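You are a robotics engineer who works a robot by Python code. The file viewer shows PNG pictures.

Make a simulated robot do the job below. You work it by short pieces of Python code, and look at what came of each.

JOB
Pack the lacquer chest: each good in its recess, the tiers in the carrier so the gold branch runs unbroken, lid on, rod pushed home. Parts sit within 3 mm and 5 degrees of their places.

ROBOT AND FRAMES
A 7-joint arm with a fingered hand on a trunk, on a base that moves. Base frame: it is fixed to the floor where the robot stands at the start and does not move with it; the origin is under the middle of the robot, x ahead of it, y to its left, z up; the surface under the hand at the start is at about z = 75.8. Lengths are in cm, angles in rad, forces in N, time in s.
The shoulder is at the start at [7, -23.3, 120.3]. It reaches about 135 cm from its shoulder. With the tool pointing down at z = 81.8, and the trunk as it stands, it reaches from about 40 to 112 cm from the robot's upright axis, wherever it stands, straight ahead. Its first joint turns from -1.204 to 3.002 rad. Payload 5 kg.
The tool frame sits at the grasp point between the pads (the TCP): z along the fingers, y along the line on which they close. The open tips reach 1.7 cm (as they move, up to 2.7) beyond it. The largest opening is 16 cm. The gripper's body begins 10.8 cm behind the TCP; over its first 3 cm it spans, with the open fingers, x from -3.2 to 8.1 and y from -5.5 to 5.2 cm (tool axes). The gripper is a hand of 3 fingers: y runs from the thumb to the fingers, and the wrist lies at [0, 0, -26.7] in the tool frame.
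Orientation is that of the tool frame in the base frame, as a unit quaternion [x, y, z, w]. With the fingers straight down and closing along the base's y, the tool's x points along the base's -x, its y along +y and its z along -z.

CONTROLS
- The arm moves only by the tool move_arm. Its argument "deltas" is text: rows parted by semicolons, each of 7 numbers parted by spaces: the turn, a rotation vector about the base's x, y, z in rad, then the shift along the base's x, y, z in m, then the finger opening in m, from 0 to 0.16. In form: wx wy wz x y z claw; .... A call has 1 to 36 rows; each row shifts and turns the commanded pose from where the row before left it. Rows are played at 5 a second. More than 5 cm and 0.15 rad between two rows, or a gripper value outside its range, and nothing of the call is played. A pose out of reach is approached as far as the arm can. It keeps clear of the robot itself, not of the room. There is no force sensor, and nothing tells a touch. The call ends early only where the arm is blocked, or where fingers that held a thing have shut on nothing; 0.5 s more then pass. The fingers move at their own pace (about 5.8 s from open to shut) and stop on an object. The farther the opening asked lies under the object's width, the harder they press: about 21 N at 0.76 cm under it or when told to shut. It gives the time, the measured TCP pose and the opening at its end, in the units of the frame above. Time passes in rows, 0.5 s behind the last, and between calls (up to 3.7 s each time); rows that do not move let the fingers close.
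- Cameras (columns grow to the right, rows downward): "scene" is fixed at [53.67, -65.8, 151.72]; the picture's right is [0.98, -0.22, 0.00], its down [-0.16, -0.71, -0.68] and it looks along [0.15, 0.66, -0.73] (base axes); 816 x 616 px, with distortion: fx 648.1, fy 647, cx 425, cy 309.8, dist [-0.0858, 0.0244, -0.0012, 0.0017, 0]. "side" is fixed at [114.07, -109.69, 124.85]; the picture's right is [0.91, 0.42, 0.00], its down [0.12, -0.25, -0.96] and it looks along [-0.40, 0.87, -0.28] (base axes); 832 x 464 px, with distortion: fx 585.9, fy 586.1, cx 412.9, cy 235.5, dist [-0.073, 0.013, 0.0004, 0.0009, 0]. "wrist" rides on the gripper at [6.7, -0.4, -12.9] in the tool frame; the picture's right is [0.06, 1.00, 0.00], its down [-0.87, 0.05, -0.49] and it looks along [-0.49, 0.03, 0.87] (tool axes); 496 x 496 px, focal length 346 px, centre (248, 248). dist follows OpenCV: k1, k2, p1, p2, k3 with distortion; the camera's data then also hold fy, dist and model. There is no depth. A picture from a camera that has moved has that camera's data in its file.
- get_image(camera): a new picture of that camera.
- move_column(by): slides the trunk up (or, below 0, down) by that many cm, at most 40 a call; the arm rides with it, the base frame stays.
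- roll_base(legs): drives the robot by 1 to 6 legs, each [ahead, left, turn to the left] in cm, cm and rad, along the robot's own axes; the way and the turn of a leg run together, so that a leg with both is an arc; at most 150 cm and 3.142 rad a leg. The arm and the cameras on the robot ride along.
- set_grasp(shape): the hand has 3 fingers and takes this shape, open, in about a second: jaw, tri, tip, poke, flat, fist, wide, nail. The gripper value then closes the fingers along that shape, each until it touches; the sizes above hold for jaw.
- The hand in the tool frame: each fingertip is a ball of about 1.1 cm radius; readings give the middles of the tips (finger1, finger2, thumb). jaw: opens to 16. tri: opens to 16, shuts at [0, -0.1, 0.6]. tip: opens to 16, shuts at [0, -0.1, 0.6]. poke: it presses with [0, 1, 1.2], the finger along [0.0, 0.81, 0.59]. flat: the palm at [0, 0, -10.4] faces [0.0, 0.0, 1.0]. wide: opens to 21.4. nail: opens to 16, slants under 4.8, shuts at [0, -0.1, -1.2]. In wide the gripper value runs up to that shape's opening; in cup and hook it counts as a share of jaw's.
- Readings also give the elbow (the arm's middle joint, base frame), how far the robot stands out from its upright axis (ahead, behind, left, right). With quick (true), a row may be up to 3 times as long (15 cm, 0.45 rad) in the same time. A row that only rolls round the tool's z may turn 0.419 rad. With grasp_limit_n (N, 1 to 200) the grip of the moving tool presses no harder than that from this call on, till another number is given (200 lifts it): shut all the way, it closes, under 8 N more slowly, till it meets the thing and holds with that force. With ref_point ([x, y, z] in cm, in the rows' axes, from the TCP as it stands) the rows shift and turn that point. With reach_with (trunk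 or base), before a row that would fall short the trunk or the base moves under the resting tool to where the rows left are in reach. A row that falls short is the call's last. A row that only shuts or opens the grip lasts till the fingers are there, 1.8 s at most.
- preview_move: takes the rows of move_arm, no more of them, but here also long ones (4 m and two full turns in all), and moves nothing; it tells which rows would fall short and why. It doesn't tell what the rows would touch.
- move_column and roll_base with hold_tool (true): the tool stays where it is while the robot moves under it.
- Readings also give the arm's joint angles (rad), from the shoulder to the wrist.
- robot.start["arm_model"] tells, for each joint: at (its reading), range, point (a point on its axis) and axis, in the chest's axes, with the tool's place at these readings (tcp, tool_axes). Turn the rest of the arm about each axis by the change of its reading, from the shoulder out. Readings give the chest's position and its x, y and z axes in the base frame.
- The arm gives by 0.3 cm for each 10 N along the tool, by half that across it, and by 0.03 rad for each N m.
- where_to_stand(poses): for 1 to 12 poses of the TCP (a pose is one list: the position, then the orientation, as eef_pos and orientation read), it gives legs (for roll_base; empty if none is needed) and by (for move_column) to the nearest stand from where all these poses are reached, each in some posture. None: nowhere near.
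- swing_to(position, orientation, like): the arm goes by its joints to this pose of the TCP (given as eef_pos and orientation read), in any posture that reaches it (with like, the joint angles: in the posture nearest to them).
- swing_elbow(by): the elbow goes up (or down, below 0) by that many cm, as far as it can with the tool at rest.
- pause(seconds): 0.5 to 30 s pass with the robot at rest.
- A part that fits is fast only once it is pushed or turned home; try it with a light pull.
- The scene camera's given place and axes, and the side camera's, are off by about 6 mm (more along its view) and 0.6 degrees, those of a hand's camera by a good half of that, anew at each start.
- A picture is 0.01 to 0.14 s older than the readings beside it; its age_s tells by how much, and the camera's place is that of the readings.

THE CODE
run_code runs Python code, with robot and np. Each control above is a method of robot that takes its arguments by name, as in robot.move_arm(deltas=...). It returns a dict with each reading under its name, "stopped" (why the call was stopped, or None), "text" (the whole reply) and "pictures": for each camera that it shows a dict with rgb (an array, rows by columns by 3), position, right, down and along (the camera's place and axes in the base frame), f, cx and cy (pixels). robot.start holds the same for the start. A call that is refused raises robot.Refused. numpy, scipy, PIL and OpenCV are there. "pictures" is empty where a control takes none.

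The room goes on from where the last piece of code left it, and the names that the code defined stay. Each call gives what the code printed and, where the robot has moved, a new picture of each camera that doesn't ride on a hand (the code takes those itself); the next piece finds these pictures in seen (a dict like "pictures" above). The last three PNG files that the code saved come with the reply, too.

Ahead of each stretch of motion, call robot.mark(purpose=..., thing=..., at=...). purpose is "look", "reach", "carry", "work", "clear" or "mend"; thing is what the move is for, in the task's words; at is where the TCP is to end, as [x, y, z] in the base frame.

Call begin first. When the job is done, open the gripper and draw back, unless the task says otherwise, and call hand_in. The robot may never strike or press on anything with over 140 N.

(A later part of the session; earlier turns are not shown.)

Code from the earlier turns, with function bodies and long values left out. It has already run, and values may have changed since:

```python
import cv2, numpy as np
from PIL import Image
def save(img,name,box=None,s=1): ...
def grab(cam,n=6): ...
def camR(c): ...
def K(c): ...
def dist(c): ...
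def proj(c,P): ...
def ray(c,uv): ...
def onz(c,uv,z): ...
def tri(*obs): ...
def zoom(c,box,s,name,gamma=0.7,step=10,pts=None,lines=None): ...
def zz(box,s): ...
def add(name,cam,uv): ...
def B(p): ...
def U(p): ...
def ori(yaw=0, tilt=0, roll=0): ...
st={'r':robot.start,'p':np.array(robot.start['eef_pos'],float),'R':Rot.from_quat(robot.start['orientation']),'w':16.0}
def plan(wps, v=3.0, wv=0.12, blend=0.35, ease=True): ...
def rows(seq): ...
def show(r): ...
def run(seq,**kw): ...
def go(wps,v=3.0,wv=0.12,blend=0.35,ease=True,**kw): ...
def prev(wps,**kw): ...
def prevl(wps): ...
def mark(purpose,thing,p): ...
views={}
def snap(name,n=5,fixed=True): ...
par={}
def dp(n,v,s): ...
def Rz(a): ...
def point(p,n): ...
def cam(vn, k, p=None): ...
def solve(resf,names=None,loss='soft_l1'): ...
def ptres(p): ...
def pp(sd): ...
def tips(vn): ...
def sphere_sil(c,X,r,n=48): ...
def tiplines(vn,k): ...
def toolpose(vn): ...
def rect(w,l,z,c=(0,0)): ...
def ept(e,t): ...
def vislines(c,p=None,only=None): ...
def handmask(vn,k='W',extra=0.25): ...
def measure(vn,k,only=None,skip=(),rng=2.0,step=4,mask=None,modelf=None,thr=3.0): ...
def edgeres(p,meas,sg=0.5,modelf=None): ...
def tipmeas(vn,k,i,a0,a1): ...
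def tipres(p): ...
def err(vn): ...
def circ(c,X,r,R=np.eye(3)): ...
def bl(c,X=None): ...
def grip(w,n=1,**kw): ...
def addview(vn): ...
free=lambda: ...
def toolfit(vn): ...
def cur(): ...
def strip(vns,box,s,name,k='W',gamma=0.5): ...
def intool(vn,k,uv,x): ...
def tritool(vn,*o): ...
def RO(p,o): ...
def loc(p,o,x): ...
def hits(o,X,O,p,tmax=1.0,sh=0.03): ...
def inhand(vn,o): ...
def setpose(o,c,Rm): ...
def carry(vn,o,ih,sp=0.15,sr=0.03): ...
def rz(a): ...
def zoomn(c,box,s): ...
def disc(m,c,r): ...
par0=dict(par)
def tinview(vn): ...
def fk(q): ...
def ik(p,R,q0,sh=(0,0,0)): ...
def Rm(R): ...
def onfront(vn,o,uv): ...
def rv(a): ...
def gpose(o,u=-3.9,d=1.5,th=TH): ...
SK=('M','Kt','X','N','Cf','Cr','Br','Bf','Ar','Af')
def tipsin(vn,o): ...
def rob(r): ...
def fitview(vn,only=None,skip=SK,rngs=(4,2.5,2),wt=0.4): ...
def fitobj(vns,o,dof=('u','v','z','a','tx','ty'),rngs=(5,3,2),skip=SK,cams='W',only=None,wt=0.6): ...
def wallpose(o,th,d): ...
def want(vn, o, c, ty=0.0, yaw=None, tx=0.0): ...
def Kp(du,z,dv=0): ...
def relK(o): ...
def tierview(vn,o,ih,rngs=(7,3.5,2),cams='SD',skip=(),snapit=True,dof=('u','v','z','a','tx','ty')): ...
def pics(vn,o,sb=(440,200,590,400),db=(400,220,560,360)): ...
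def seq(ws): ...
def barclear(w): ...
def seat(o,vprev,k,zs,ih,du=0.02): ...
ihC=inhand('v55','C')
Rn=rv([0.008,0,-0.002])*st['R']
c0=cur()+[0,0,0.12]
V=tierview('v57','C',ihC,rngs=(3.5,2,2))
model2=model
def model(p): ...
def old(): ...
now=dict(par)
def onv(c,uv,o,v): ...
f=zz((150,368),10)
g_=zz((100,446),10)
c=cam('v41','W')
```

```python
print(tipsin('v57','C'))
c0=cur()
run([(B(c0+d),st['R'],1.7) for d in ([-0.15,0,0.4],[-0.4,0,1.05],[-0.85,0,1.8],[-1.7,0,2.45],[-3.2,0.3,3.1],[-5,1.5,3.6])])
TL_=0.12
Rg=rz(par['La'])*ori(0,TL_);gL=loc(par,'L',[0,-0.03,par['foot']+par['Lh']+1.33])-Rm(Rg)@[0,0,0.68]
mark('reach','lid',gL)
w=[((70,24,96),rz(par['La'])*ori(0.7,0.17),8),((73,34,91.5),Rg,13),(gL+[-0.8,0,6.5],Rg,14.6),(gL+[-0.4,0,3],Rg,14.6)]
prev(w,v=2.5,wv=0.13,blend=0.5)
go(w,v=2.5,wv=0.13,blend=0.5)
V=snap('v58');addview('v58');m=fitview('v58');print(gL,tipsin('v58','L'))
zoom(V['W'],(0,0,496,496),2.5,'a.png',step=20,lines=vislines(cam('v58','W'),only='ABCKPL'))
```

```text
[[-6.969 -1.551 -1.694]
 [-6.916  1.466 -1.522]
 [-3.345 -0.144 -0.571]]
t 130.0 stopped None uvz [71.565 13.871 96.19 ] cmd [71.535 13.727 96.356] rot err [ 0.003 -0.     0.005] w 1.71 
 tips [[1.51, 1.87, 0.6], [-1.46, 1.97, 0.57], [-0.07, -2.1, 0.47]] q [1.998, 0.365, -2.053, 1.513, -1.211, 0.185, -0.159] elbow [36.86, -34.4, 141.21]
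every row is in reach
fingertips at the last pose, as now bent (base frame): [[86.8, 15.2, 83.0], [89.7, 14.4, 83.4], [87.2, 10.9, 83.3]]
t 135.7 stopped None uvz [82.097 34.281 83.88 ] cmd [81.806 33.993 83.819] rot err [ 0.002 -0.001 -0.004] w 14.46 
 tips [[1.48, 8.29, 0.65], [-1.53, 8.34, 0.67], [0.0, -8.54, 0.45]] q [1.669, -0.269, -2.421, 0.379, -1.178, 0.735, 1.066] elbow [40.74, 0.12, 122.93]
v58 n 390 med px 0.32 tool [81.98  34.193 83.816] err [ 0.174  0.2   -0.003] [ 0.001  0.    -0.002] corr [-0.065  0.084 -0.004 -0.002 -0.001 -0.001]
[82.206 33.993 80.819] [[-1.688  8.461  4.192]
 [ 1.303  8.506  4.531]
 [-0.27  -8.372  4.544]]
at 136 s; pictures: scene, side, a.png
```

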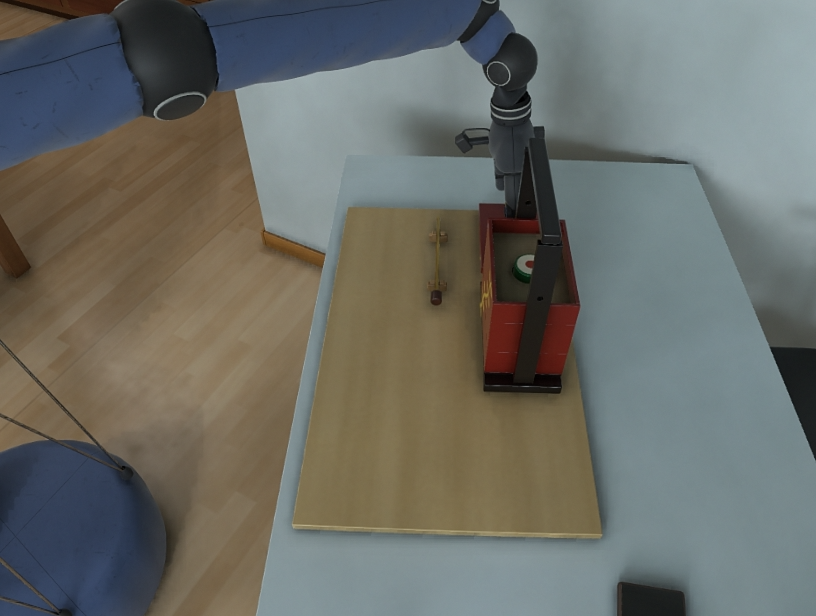

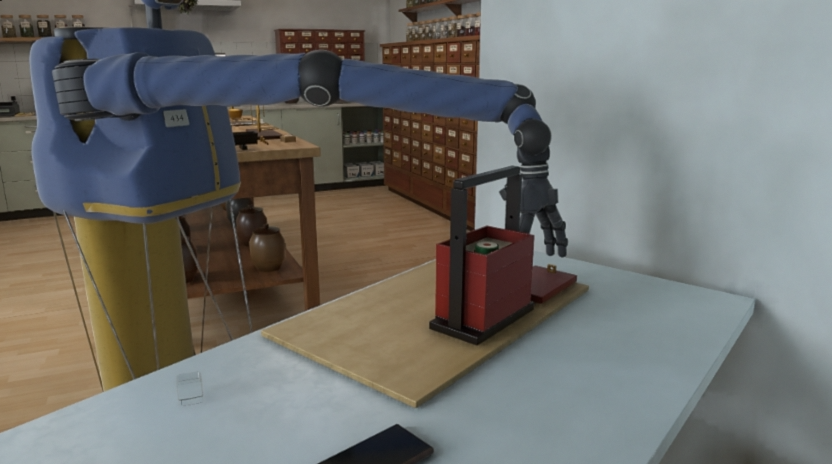

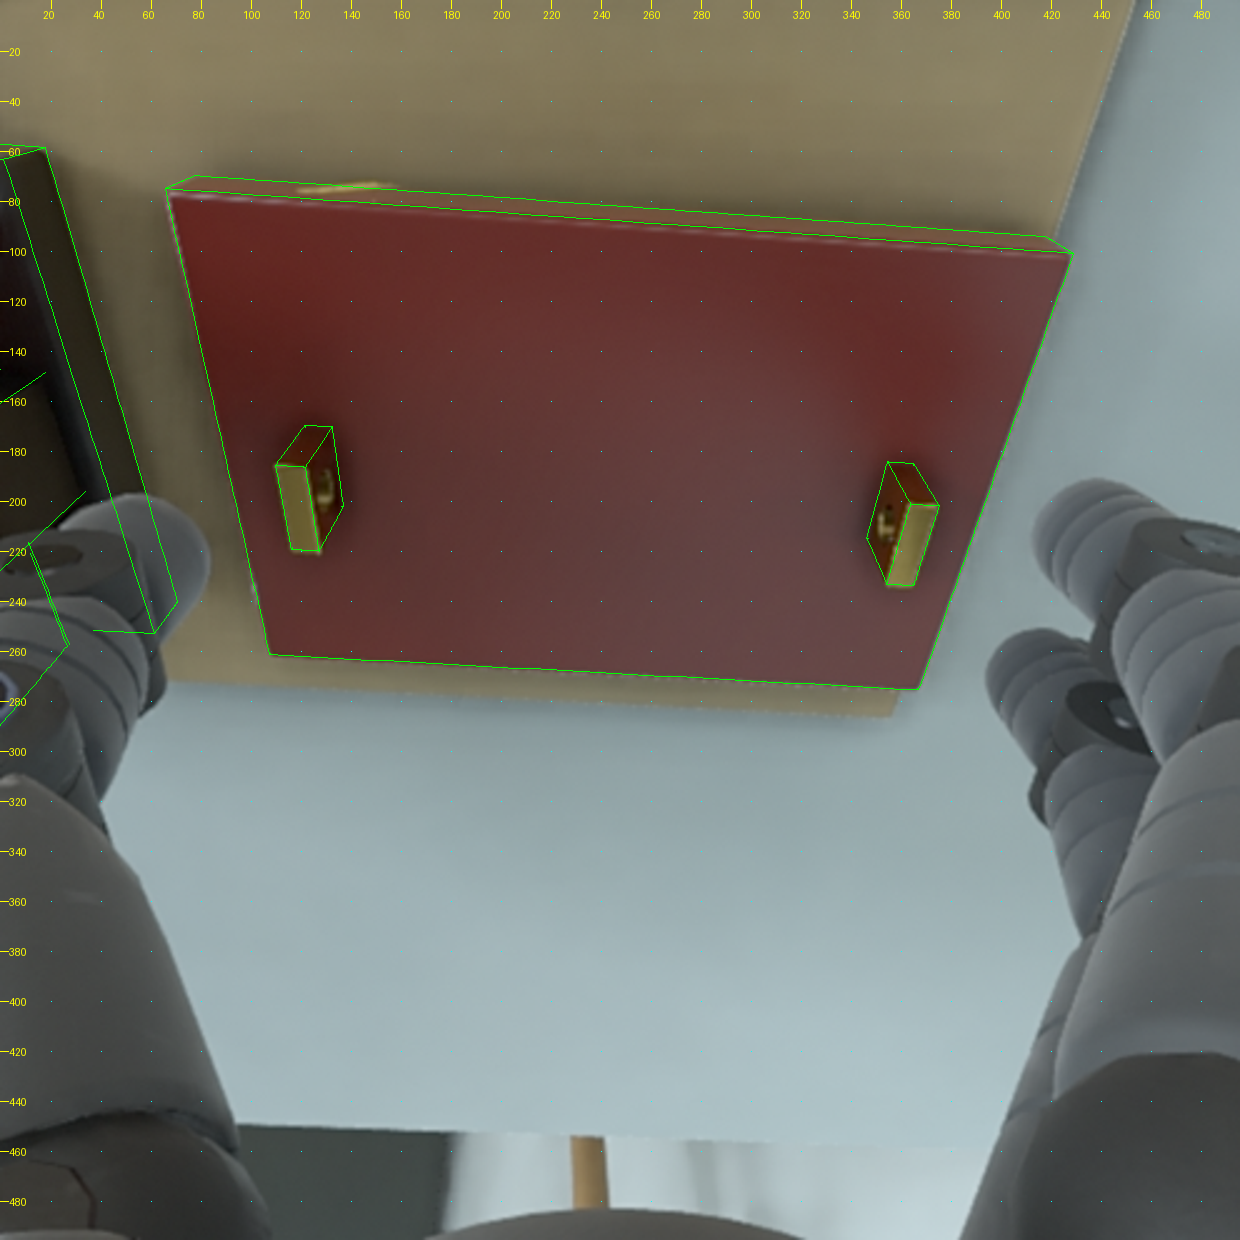

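```python
import inspect
print(cur(), st['w'])
print({k:round(float(v),3) for k,v in par.items()})
```

```text
[81.806 33.993 83.819] 14.6
{'Sp0': 0.513, 'Sr0': 0.006, 'Sp1': 0.252, 'Sr1': -0.008, 'Sp2': -1.251, 'Sr2': -0.003, 'Sf': 0.0, 'Dp0': 0.27, 'Dr0': 0.004, 'Dp1': 0.08, 'Dr1': 0.003, 'Dp2': -0.05, 'Dr2': -0.002, 'Df': 0.0, 'Wp0': 0.025, 'Wr0': 0.001, 'Wp1': -0.192, 'Wr1': -0.001, 'Wp2': -0.551, 'Wr2': 0.005, 'Wf': 0.0, 'Au': 81.832, 'Av': 12.283, 'Aa': -0.011, 'Ah': 5.969, 'Bu': 81.829, 'Bv': 12.223, 'Ba': -0.012, 'Bh': 4.547, 'Cu': 81.845, 'Cv': 12.25, 'Ca': -0.01, 'Ch': 3.573, 'Lu': 82.287, 'Lv': 34.022, 'La': -0.011, 'Lh': 1.347, 'Ku': 81.799, 'Kv': 12.272, 'Ka': -0.012, 'Kh': 1.402, 'Xu': 59.208, 'Xv': 12.259, 'Xa': -0.002, 'Xh': 2.41, 'Mu': 71.283, 'Mv': 12.097, 'Ma': -0.011, 'Mh': 0.8, 'z0': 77.094, 'foot': 0.373, 'TW': 10.914, 'TL': 16.928, 'KL': 20.595, 'XW': 3.348, 'XL': 9.928, 'MW': 37.775, 'ML': 61.776, 'Nu': 59.536, 'Nv': 33.231, 'Nh': -50.0, 'Ou': 83.563, 'Ov': -4.95, 'Oh': 4.65, 'hz': 18.814, 'Pin': 8.821, 'Pout': 9.748, 'Ru': 69.491, 'Rv': 38.909, 'Rz': 1.615, 'v0p0': -0.038, 'v0r0': 0.0, 'v0p1': -0.053, 'v0r1': -0.001, 'v0p2': -0.001, 'v0r2': -0.0, 'v1p0': 0.056, 'v1r0': -0.001, 'v1p1': -0.114, 'v1r1': 0.001, 'v1p2': 0.022, 'v1r2': -0.0, 'v2p0': 0.137, 'v2r0': 0.001, 'v2p1': -0.048, 'v2r1': -0.005, 'v2p2': 0.012, 'v2r2': -0.0, 'wt': 0.483, 'ins': 1.563, 'flo': 0.72, 'rA': 1.671, 'rC': 2.297, 'RW': 3.541, 'RL': 10.118, 'PW': 2.803, 'Ph': 27.485, 'lip': 0.45, 'Nr': 2.2, 'Nl': 1.91, 'Nd': 0.753, 'Or': 1.5, 'Oc': 1.1, 'Ob': 3.2, 'BW': 2.057, 'BH': 1.385, 'Aru': 0.0, 'Arv': 0.0, 'Bru': 0.0, 'Brv': 0.0, 'Cru': 0.0, 'Crv': 0.0, 'rf': 0.974, 'v3p0': 0.012, 'v3r0': 0.001, 'v3p1': 0.043, 'v3r1': 0.0, 'v3p2': -0.002, 'v3r2': -0.002, 'v4p0': 0.0, 'v4r0': 0.0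, 'v4p1': -0.0, 'v4r1': 0.0, 'v4p2': 0.0, 'v4r2': -0.0, 'v5p0': -0.065, 'v5r0': -0.0, 'v5p1': 0.001, 'v5r1': 0.001, 'v5p2': 0.106, 'v5r2': 0.002, 'v6p0': 0.062, 'v6r0': -0.002, 'v6p1': 0.178, 'v6r1': 0.003, 'v6p2': 0.046, 'v6r2': 0.002, 'v7p0': 0.123, 'v7r0': -0.001, 'v7p1': 0.189, 'v7r1': 0.003, 'v7p2': 0.022, 'v7r2': 0.0, 'v8p0': -0.037, 'v8r0': -0.001, 'v8p1': 0.208, 'v8r1': 0.004, 'v8p2': 0.227, 'v8r2': -0.0, 'v9p0': -0.028, 'v9r0': -0.001, 'v9p1': 0.226, 'v9r1': 0.005, 'v9p2': 0.006, 'v9r2': 0.001, 'v10p0': 0.111, 'v10r0': -0.001, 'v10p1': 0.26, 'v10r1': 0.006, 'v10p2': -0.021, 'v10r2': -0.001, 'v11p0': 0.0, 'v11r0': 0.0, 'v11p1': 0.0, 'v11r1': 0.0, 'v11p2': 0.0, 'v11r2': 0.0, 'v12p0': 0.0, 'v12r0': 0.0, 'v12p1': 0.0, 'v12r1': 0.0, 'v12p2': 0.0, 'v12r2': 0.0, 'v13p0': 0.089, 'v13r0': -0.004, 'v13p1': -0.021, 'v13r1': -0.001, 'v13p2': -0.029, 'v13r2': 0.002, 'Az': 6.352, 'Atx': -0.001, 'Aty': 0.001, 'Bz': 1.734, 'Btx': -0.008, 'Bty': -0.004, 'Cz': 12.348, 'Ctx': -0.002, 'Cty': -0.0, 'Lz': 0.0, 'Ltx': 0.0, 'Lty': 0.0, 'Xz': -50.0, 'Xtx': -0.001, 'Xty': 0.026, 'v14p0': 0.029, 'v14r0': 0.001, 'v14p1': 0.171, 'v14r1': -0.001, 'v14p2': 0.03, 'v14r2': 0.001, 'v15p0': 0.022, 'v15r0': 0.0, 'v15p1': 0.08, 'v15r1': 0.001, 'v15p2': -0.065, 'v15r2': -0.002, 'v16p0': -0.15, 'v16r0': -0.0, 'v16p1': 0.019, 'v16r1': 0.003, 'v16p2': -0.07, 'v16r2': -0.0, 'v17p0': -0.043, 'v17r0': -0.001, 'v17p1': 0.115, 'v17r1': 0.004, 'v17p2': 0.026, 'v17r2': 0.002, 'v18p0': 0.012, 'v18r0': -0.003, 'v18p1': 0.154, 'v18r1': 0.005, 'v18p2': -0.117, 'v18r2': 0.0, 'v19p0': -0.049, 'v19r0': -0.003, 'v19p1': 0.047, 'v19r1': 0.008, 'v19p2': -0.15, 'v19r2': -0.004, 'v20p0': -0.159, 'v20r0': -0.001, 'v20p1': -0.229, 'v20r1': -0.008, 'v20p2': -0.033, 'v20r2': -0.001, 'v21p0': -0.027, 'v21r0': 0.0, 'v21p1': 0.065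, 'v21r1': -0.001, 'v21p2': 0.069, 'v21r2': -0.0, 'v22p0': 0.0, 'v22r0': 0.0, 'v22p1': 0.0, 'v22r1': 0.0, 'v22p2': 0.0, 'v22r2': 0.0, 'v23p0': 0.035, 'v23r0': -0.001, 'v23p1': 0.007, 'v23r1': 0.001, 'v23p2': -0.041, 'v23r2': 0.001, 'v24p0': -0.141, 'v24r0': -0.002, 'v24p1': -0.011, 'v24r1': 0.002, 'v24p2': 0.108, 'v24r2': 0.0, 'v25p0': 0.02, 'v25r0': -0.0, 'v25p1': 0.106, 'v25r1': 0.001, 'v25p2': -0.05, 'v25r2': 0.001, 'v26p0': -0.159, 'v26r0': -0.001, 'v26p1': -0.001, 'v26r1': 0.002, 'v26p2': 0.165, 'v26r2': -0.0, 'v27p0': -0.042, 'v27r0': -0.001, 'v27p1': -0.0, 'v27r1': -0.001, 'v27p2': -0.097, 'v27r2': 0.001, 'v28p0': -0.115, 'v28r0': -0.002, 'v28p1': -0.021, 'v28r1': -0.0, 'v28p2': -0.029, 'v28r2': 0.002, 'v29p0': -0.062, 'v29r0': -0.001, 'v29p1': 0.003, 'v29r1': -0.002, 'v29p2': 0.046, 'v29r2': -0.002, 'v30p0': -0.002, 'v30r0': -0.0, 'v30p1': 0.114, 'v30r1': 0.002, 'v30p2': -0.048, 'v30r2': 0.002, 'v31p0': 0.036, 'v31r0': -0.002, 'v31p1': 0.003, 'v31r1': -0.001, 'v31p2': -0.05, 'v31r2': 0.0, 'v32p0': -0.041, 'v32r0': -0.0, 'v32p1': 0.018, 'v32r1': -0.0, 'v32p2': -0.024, 'v32r2': -0.001, 'v33p0': 0.0, 'v33r0': 0.0, 'v33p1': 0.0, 'v33r1': 0.0, 'v33p2': 0.0, 'v33r2': 0.0, 'v34p0': -0.058, 'v34r0': 0.001, 'v34p1': 0.062, 'v34r1': -0.001, 'v34p2': 0.039, 'v34r2': -0.001, 'v35p0': -0.141, 'v35r0': 0.0, 'v35p1': 0.047, 'v35r1': -0.003, 'v35p2': -0.0, 'v35r2': 0.001, 'v36p0': -0.072, 'v36r0': -0.0, 'v36p1': 0.001, 'v36r1': -0.002, 'v36p2': -0.009, 'v36r2': 0.001, 'v37p0': 0.026, 'v37r0': -0.0, 'v37p1': 0.032, 'v37r1': -0.0, 'v37p2': 0.005, 'v37r2': -0.001, 'Kl': 2.035, 'v38p0': -0.001, 'v38r0': 0.001, 'v38p1': 0.038, 'v38r1': -0.0, 'v38p2': -0.014, 'v38r2': -0.002, 'v39p0': -0.03, 'v39r0': -0.0, 'v39p1': -0.026, 'v39r1': -0.001, 'v39p2': -0.064, 'v39r2': -0.001, 'v40p0': -0.096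, 'v40r0': -0.001, 'v40p1': -0.037, 'v40r1': -0.001, 'v40p2': -0.083, 'v40r2': -0.001, 'v41p0': -0.03, 'v41r0': -0.0, 'v41p1': -0.011, 'v41r1': -0.0, 'v41p2': 0.028, 'v41r2': -0.001, 'v42p0': 0.046, 'v42r0': 0.0, 'v42p1': 0.039, 'v42r1': 0.001, 'v42p2': -0.032, 'v42r2': -0.001, 'v43p0': -0.025, 'v43r0': 0.002, 'v43p1': -0.055, 'v43r1': -0.002, 'v43p2': 0.109, 'v43r2': -0.001, 'v44p0': 0.066, 'v44r0': -0.0, 'v44p1': -0.008, 'v44r1': -0.002, 'v44p2': -0.084, 'v44r2': 0.001, 'v45p0': -0.057, 'v45r0': -0.001, 'v45p1': 0.033, 'v45r1': -0.004, 'v45p2': 0.061, 'v45r2': 0.001, 'v46p0': 0.042, 'v46r0': -0.002, 'v46p1': 0.012, 'v46r1': -0.003, 'v46p2': -0.048, 'v46r2': -0.0, 'v47p0': -0.056, 'v47r0': 0.001, 'v47p1': -0.008, 'v47r1': -0.002, 'v47p2': 0.081, 'v47r2': -0.0, 'v48p0': 0.014, 'v48r0': -0.0, 'v48p1': 0.021, 'v48r1': -0.002, 'v48p2': 0.089, 'v48r2': -0.001, 'v49p0': 0.039, 'v49r0': -0.001, 'v49p1': 0.068, 'v49r1': -0.001, 'v49p2': -0.007, 'v49r2': -0.001, 'v50p0': -0.054, 'v50r0': 0.002, 'v50p1': 0.044, 'v50r1': -0.001, 'v50p2': 0.047, 'v50r2': -0.001, 'v51p0': -0.084, 'v51r0': -0.002, 'v51p1': -0.05, 'v51r1': -0.002, 'v51p2': -0.085, 'v51r2': -0.001, 'v52p0': -0.007, 'v52r0': -0.0, 'v52p1': -0.069, 'v52r1': -0.001, 'v52p2': -0.01, 'v52r2': -0.001, 'v53p0': 0.073, 'v53r0': 0.001, 'v53p1': -0.02, 'v53r1': -0.002, 'v53p2': -0.008, 'v53r2': -0.001, 'v54p0': 0.087, 'v54r0': -0.0, 'v54p1': 0.078, 'v54r1': -0.001, 'v54p2': -0.024, 'v54r2': 0.0, 'v55p0': 0.075, 'v55r0': -0.001, 'v55p1': 0.03, 'v55r1': -0.002, 'v55p2': -0.029, 'v55r2': -0.001, 'v56p0': -0.017, 'v56r0': 0.001, 'v56p1': 0.134, 'v56r1': -0.004, 'v56p2': 0.053, 'v56r2': 0.001, 'v57p0': 0.06, 'v57r0': 0.0, 'v57p1': 0.06, 'v57r1': -0.003, 'v57p2': -0.089, 'v57r2': 0.001, 'Ev': 6.315, 'EW': 1.937, 'ET': 0.58, 'EH': 1.917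, 'Ez': 1.1, 'Er': 0.47, 'v58p0': -0.065, 'v58r0': -0.002, 'v58p1': 0.084, 'v58r1': -0.001, 'v58p2': -0.004, 'v58r2': -0.001}
at 136 s; pictures: none, as the robot has not moved
```

```python
from PIL import Image
for k in 'WSD':
    im=views['v58'][k]['rgb']
    Image.fromarray(np.clip(im,0,255).astype(np.uint8)).resize((im.shape[1]*3//2,im.shape[0]*3//2),Image.BICUBIC).save(f'/tmp/cur{k}.png')
```

```text
at 136 s; pictures: curW.png, curS.png, curD.png
```

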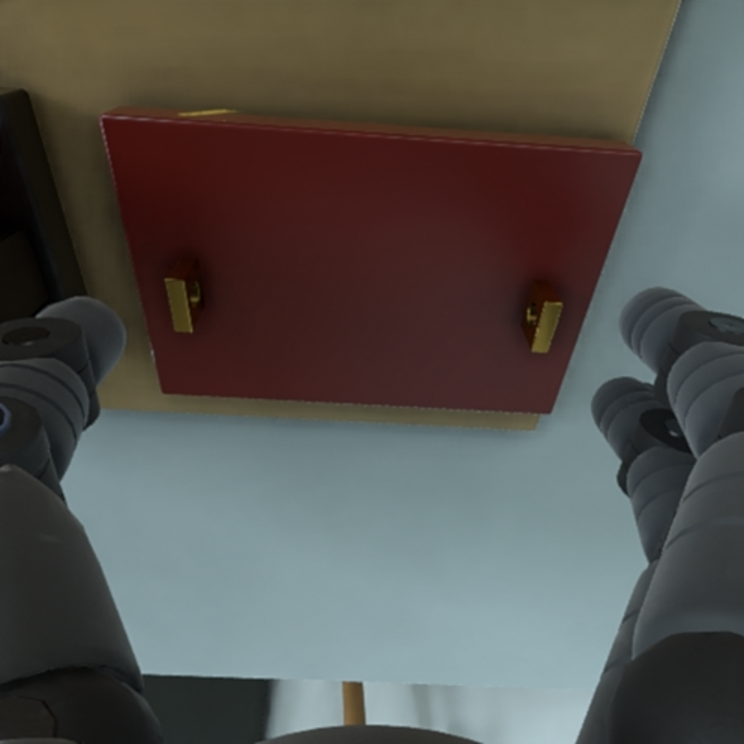

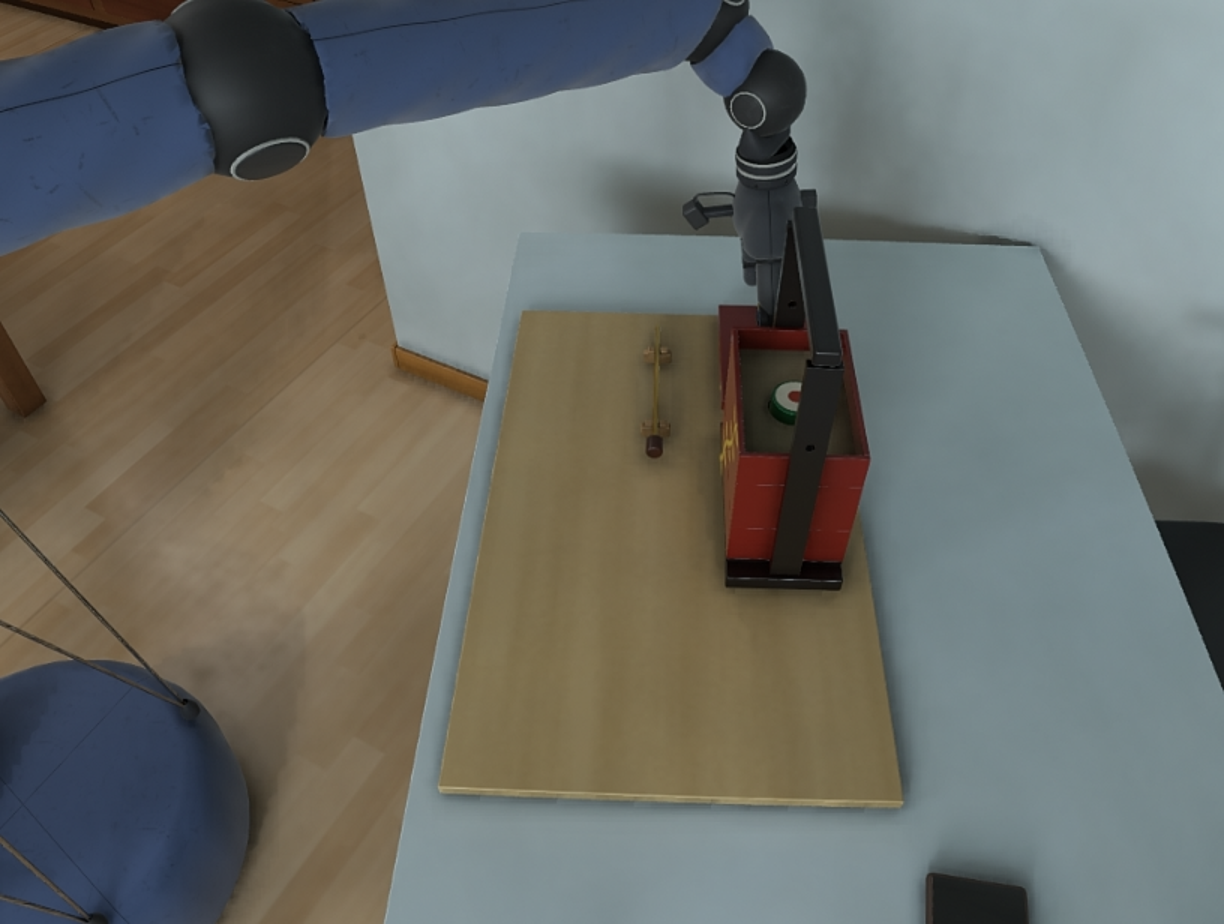

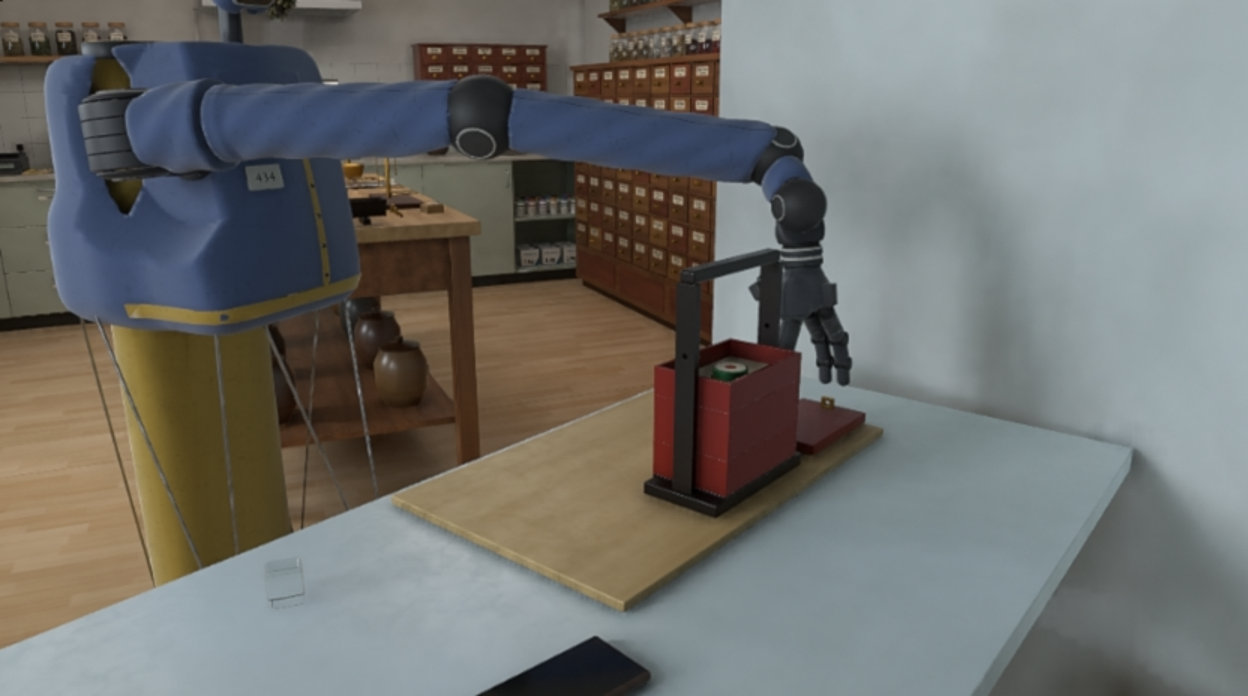

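```python
err=np.array([0.17,0.20,0.0])
mark('reach','lid',gL)
go([(gL-err,Rg,14.6)],v=1.2)
snap('v59');addview('v59');fitview('v59',skip=SK)
p,R=toolfit('v59');print(p,p-cur());print(tipsin('v59','L'))
zoom(views['v59']['W'],(0,0,496,496),2.5,'a.png',step=20,lines=vislines(cam('v59','W'),only='ABCKPL')+tiplines('v59','W'))
zoom(views['v59']['D'],(490,200,610,320),8,'b.png',gamma=0.6)
```

```text
t 137.1 stopped None uvz [82.17  34.072 80.77 ] cmd [82.036 33.793 80.819] rot err [ 0.002 -0.001 -0.004] w 14.47 
 tips [[1.48, 8.29, 0.65], [-1.53, 8.34, 0.67], [0.0, -8.54, 0.45]] q [1.632, -0.271, -2.429, 0.363, -1.152, 0.721, 1.077] elbow [40.96, -0.01, 120.74]
v59 n 341 med px 0.56 tool [81.997 34.044 80.766] err [-0.039  0.251 -0.054] [ 0.001  0.001 -0.002] corr [-0.089  0.079 -0.022 -0.002 -0.001 -0.001]
[81.997 34.044 80.766] [-0.039  0.251 -0.054]
[[-1.665  8.313  1.14 ]
 [ 1.326  8.356  1.478]
 [-0.256 -8.52   1.494]]
at 137 s; pictures: scene, side, a.png, b.png
```

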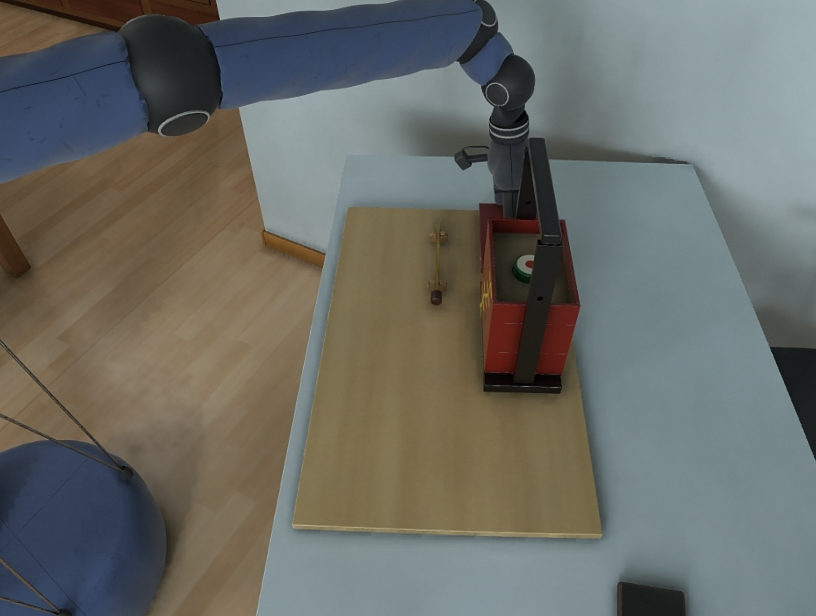

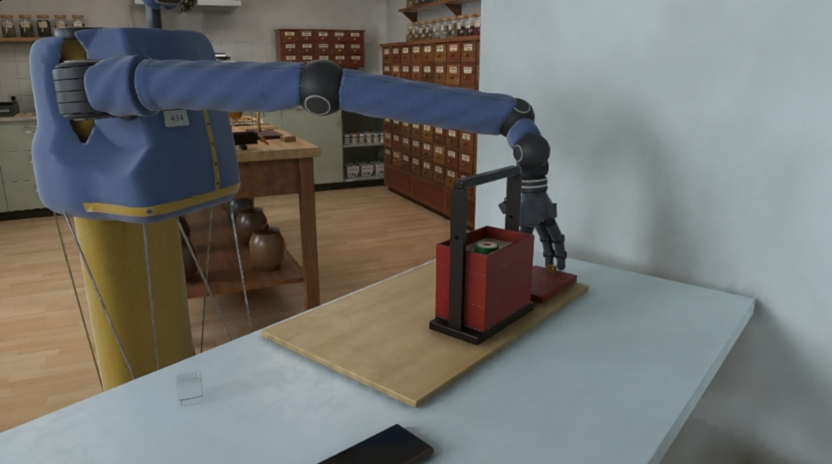

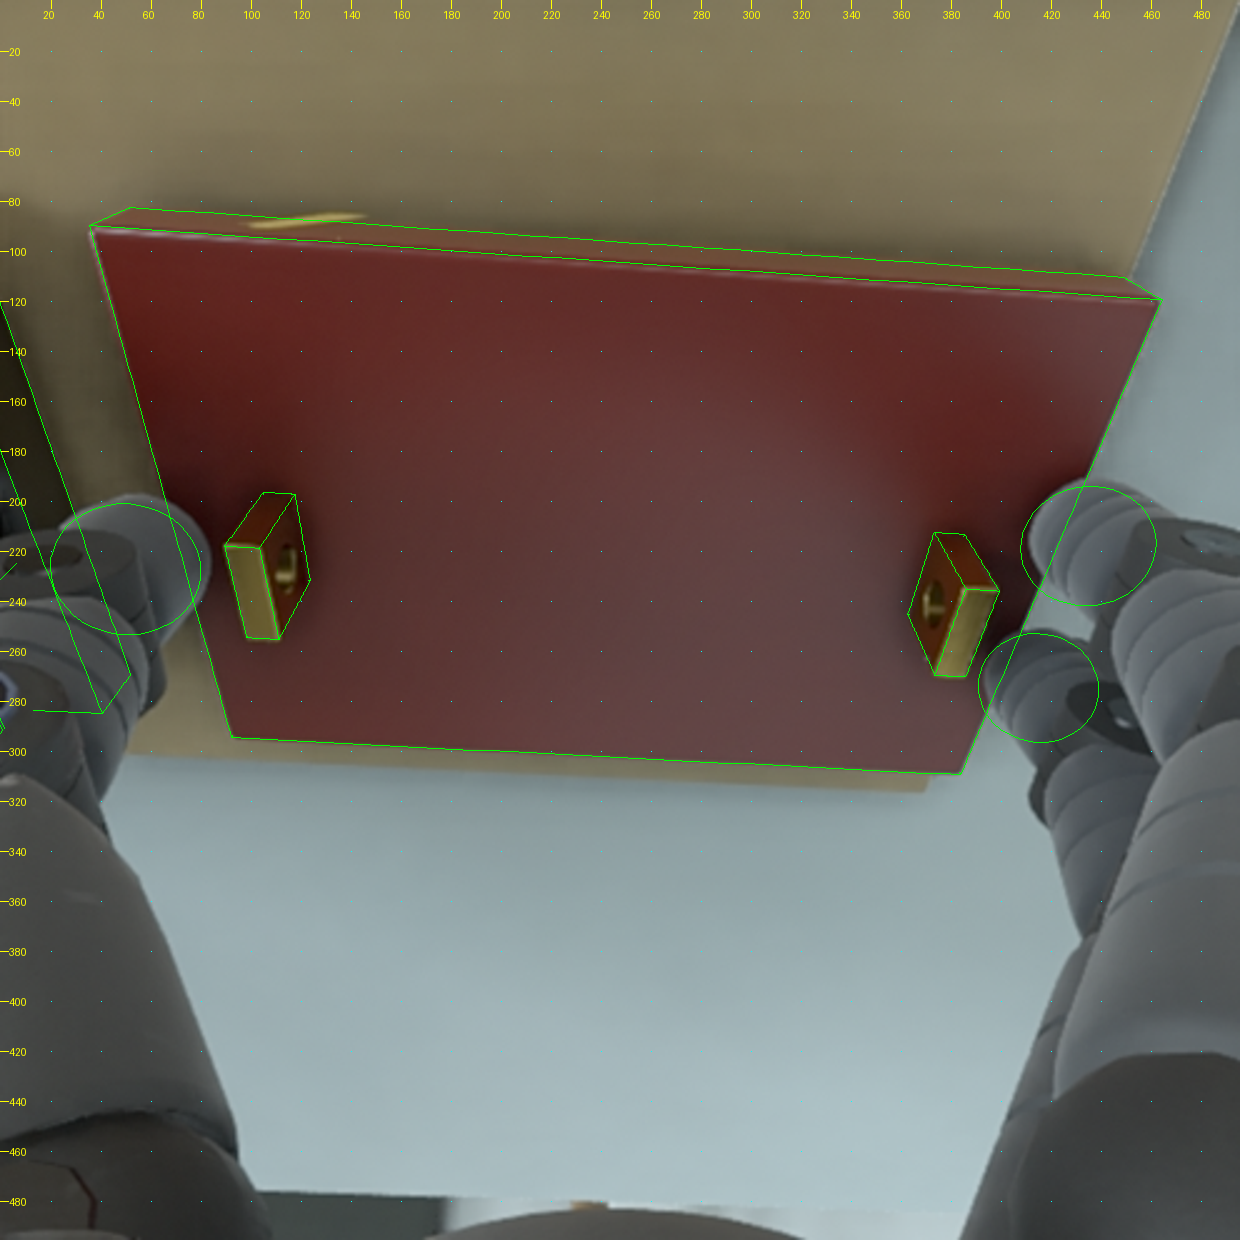

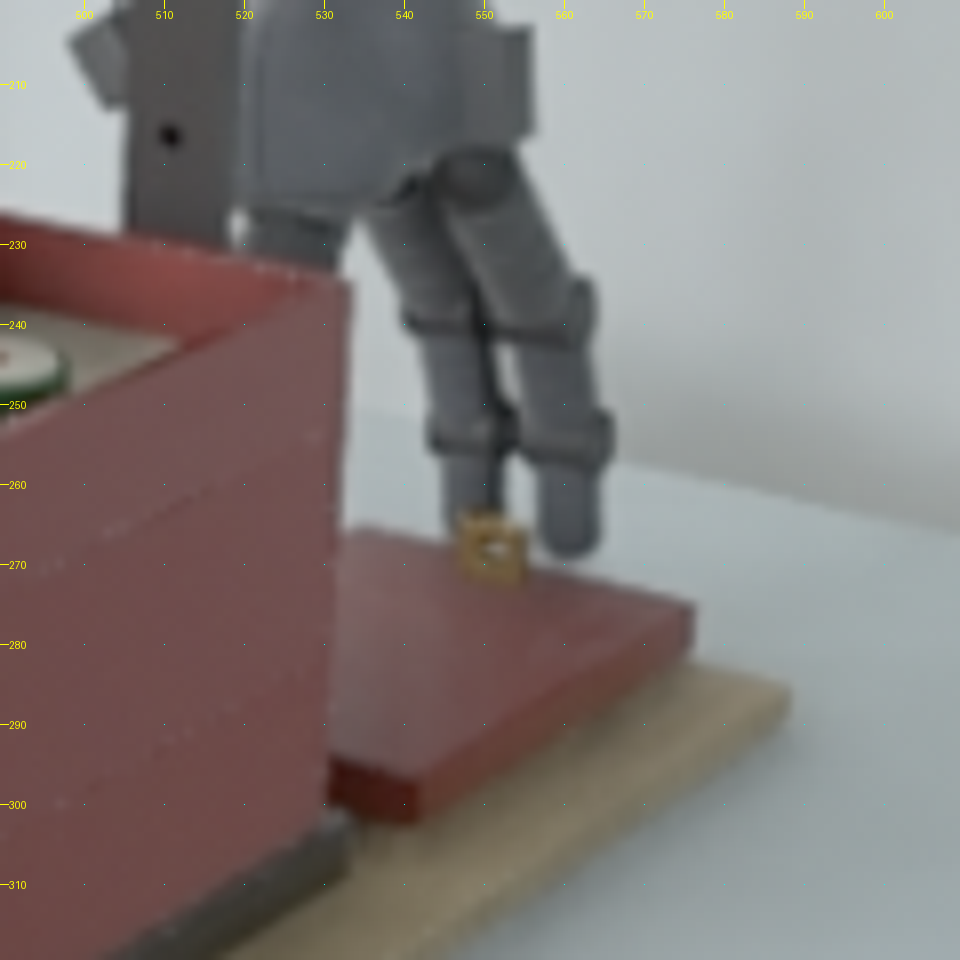

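```python
c=cur()+np.array([0.17,0.0,0.03])
mark('reach','lid',c)
run(seq([(c,Rg,14.0),(c,Rg,13.5),(c,Rg,13.1),(c,Rg,12.7),(c,Rg,0),(c,Rg,0)]),grasp_limit_n=11)
tierview('v60','L',None,cams='')
print(tipsin('v60','L'), [round(par['L'+k],3) for k in ('u','v','z','a','tx','ty')])
zoom(views['v60']['W'],(0,0,496,496),2.5,'a.png',step=20,lines=vislines(cam('v60','W'),only='ABCKPL')+tiplines('v60','W'))
zoom(views['v60']['D'],(490,200,610,320),8,'b.png',gamma=0.6)
```

```text
t 138.8 stopped None uvz [82.325 34.153 80.89 ] cmd [82.206 33.793 80.849] rot err [ 0.004 -0.001 -0.004] w 13.72 
 tips [[1.45, 7.89, 0.76], [-1.45, 7.41, 0.92], [-0.01, -7.6, 0.68]] q [1.635, -0.271, -2.459, 0.372, -1.126, 0.745, 1.105] elbow [41.05, 0.02, 120.8]
v60 med px 0.59 tool [82.192 34.014 80.779] err [-0.013  0.222 -0.07 ] [ 0.004 -0.    -0.005] corr [ 0.011  0.04  -0.106 -0.002 -0.001 -0.001]
L in carrier frame [ 0.257 21.802  0.   ] yaw 0.0001 tx -0.0000 ty -0.0000
[[-1.44   7.842  1.065]
 [ 1.457  7.349  1.251]
 [-0.066 -7.655  1.264]] [np.float64(82.318), np.float64(34.07), np.float64(0.0), np.float64(-0.012), np.float64(-0.0), np.float64(-0.0)]
at 139 s; pictures: scene, side, a.png, b.png
```

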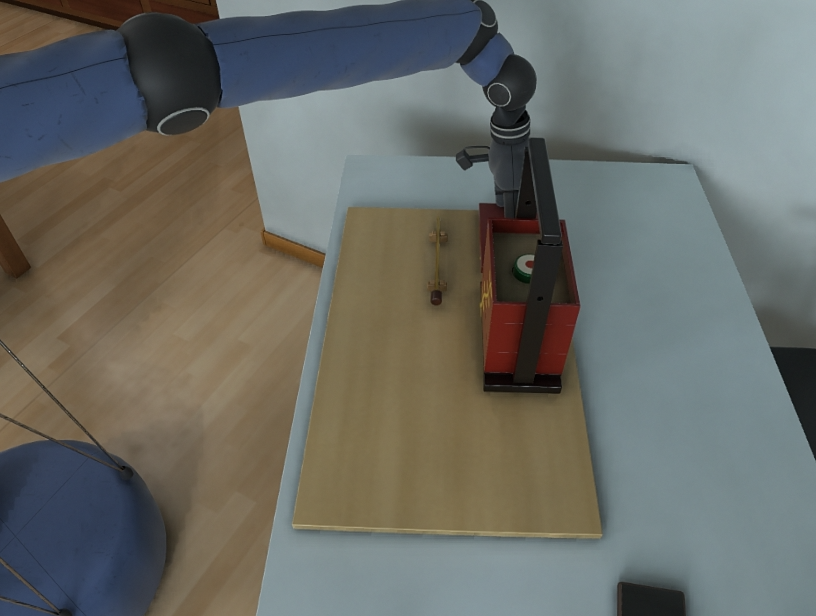

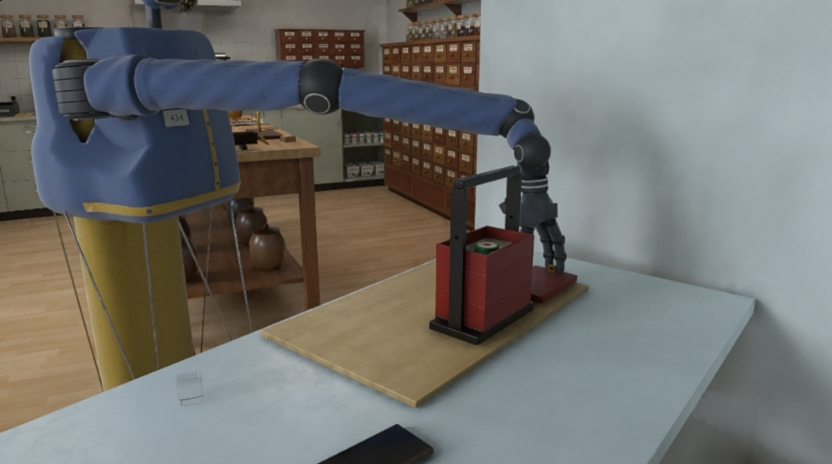

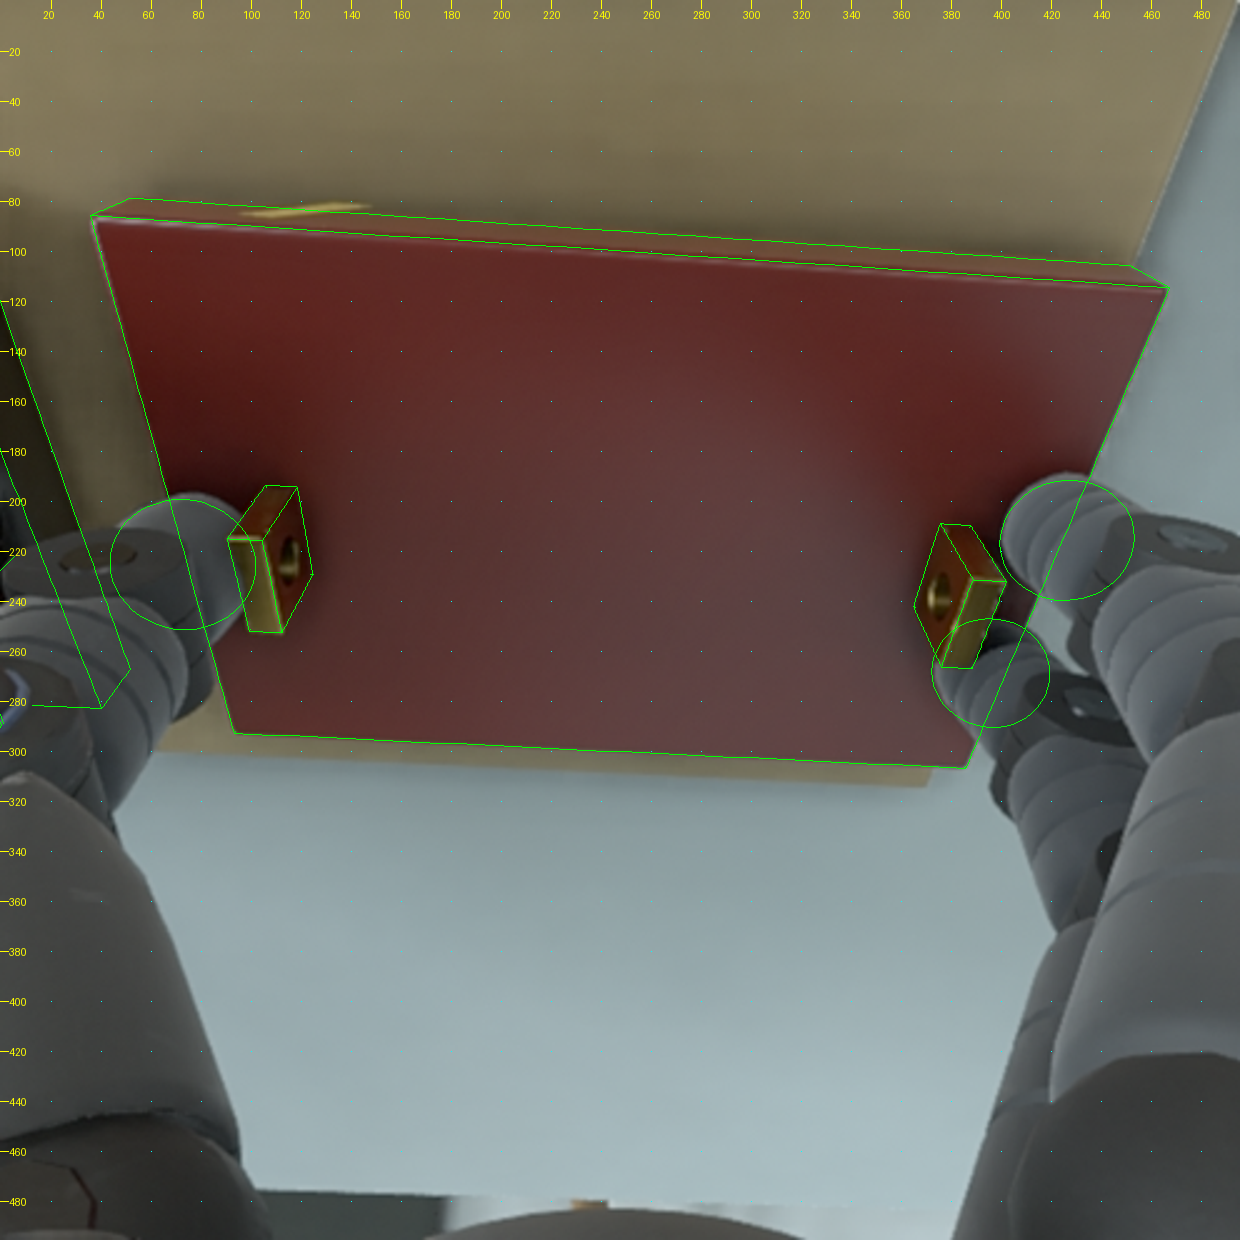

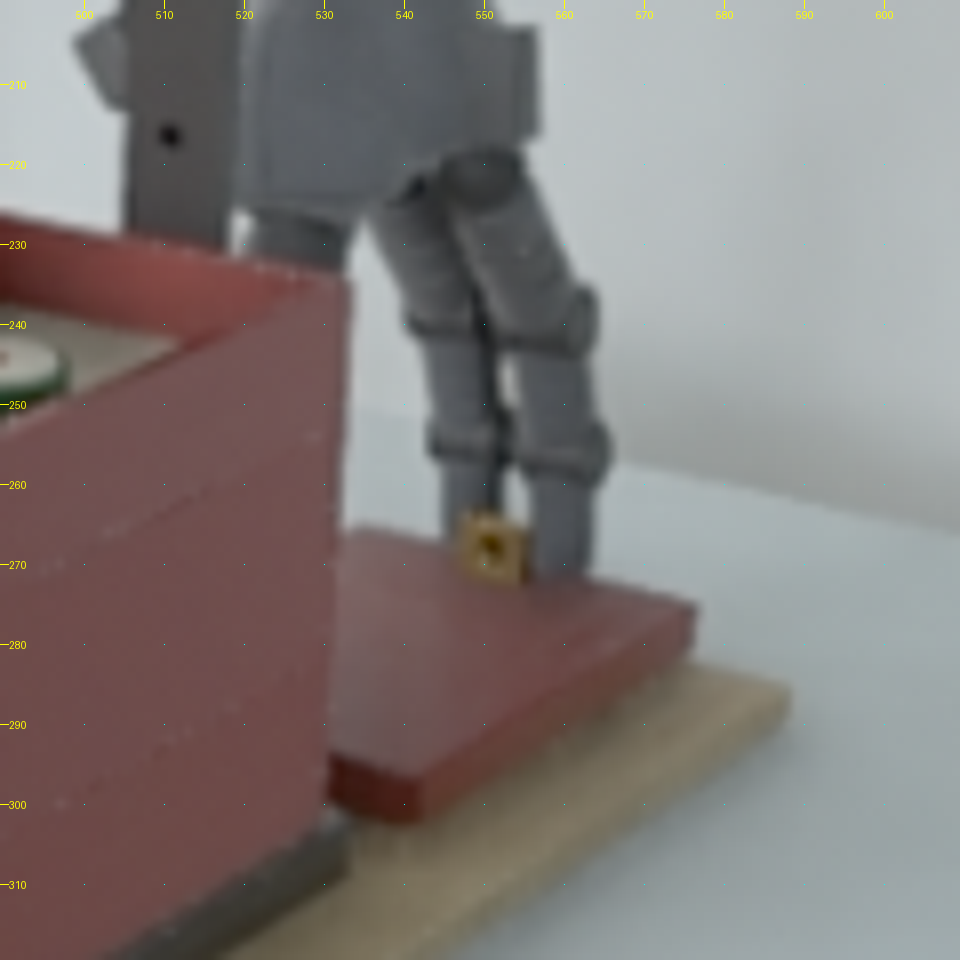

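```python
c0=cur();c=c0+np.array([-0.02,0.0,0.27])
mark('mend','lid',c)
run(seq([(c0,Rg,14.1),(c,Rg,14.1),(c,Rg,14.1),(c,Rg,13.6),(c,Rg,13.1),(c,Rg,12.7),(c,Rg,0),(c,Rg,0)]),grasp_limit_n=11)
tierview('v61','L',None,cams='')
print(tipsin('v61','L'), [round(float(par['L'+k]),3) for k in ('u','v','z','a','tx','ty')])
zoom(views['v61']['W'],(0,0,496,496),2.5,'a.png',step=20,lines=vislines(cam('v61','W'),only='ABCKPL')+tiplines('v61','W'))
zoom(views['v61']['D'],(490,200,610,320),8,'b.png',gamma=0.6)
```

```text
t 141.9 stopped None uvz [82.239 33.925 80.9  ] cmd [82.186 33.793 81.119] rot err [ 0.002 -0.001 -0.004] w 12.76 
 tips [[1.49, 7.3, 0.69], [-1.47, 7.35, 0.65], [-0.01, -7.54, 0.55]] q [1.648, -0.253, -2.414, 0.407, -1.141, 0.7, 1.096] elbow [40.99, -0.9, 121.67]
v61 med px 0.17 tool [82.119 33.55  81.136] err [-0.067 -0.243  0.017] [ 0.    -0.002 -0.006] corr [-0.014 -0.053  0.047 -0.001  0.001  0.   ]
L in carrier frame [ 0.284 21.834 -0.   ] yaw -0.0017 tx -0.0000 ty -0.0000
[[-1.591  6.751  1.459]
 [ 1.342  6.791  1.858]
 [-0.167 -8.094  1.774]] [82.346, 34.101, -0.0, -0.014, -0.0, -0.0]
at 142 s; pictures: scene, side, a.png, b.png
```

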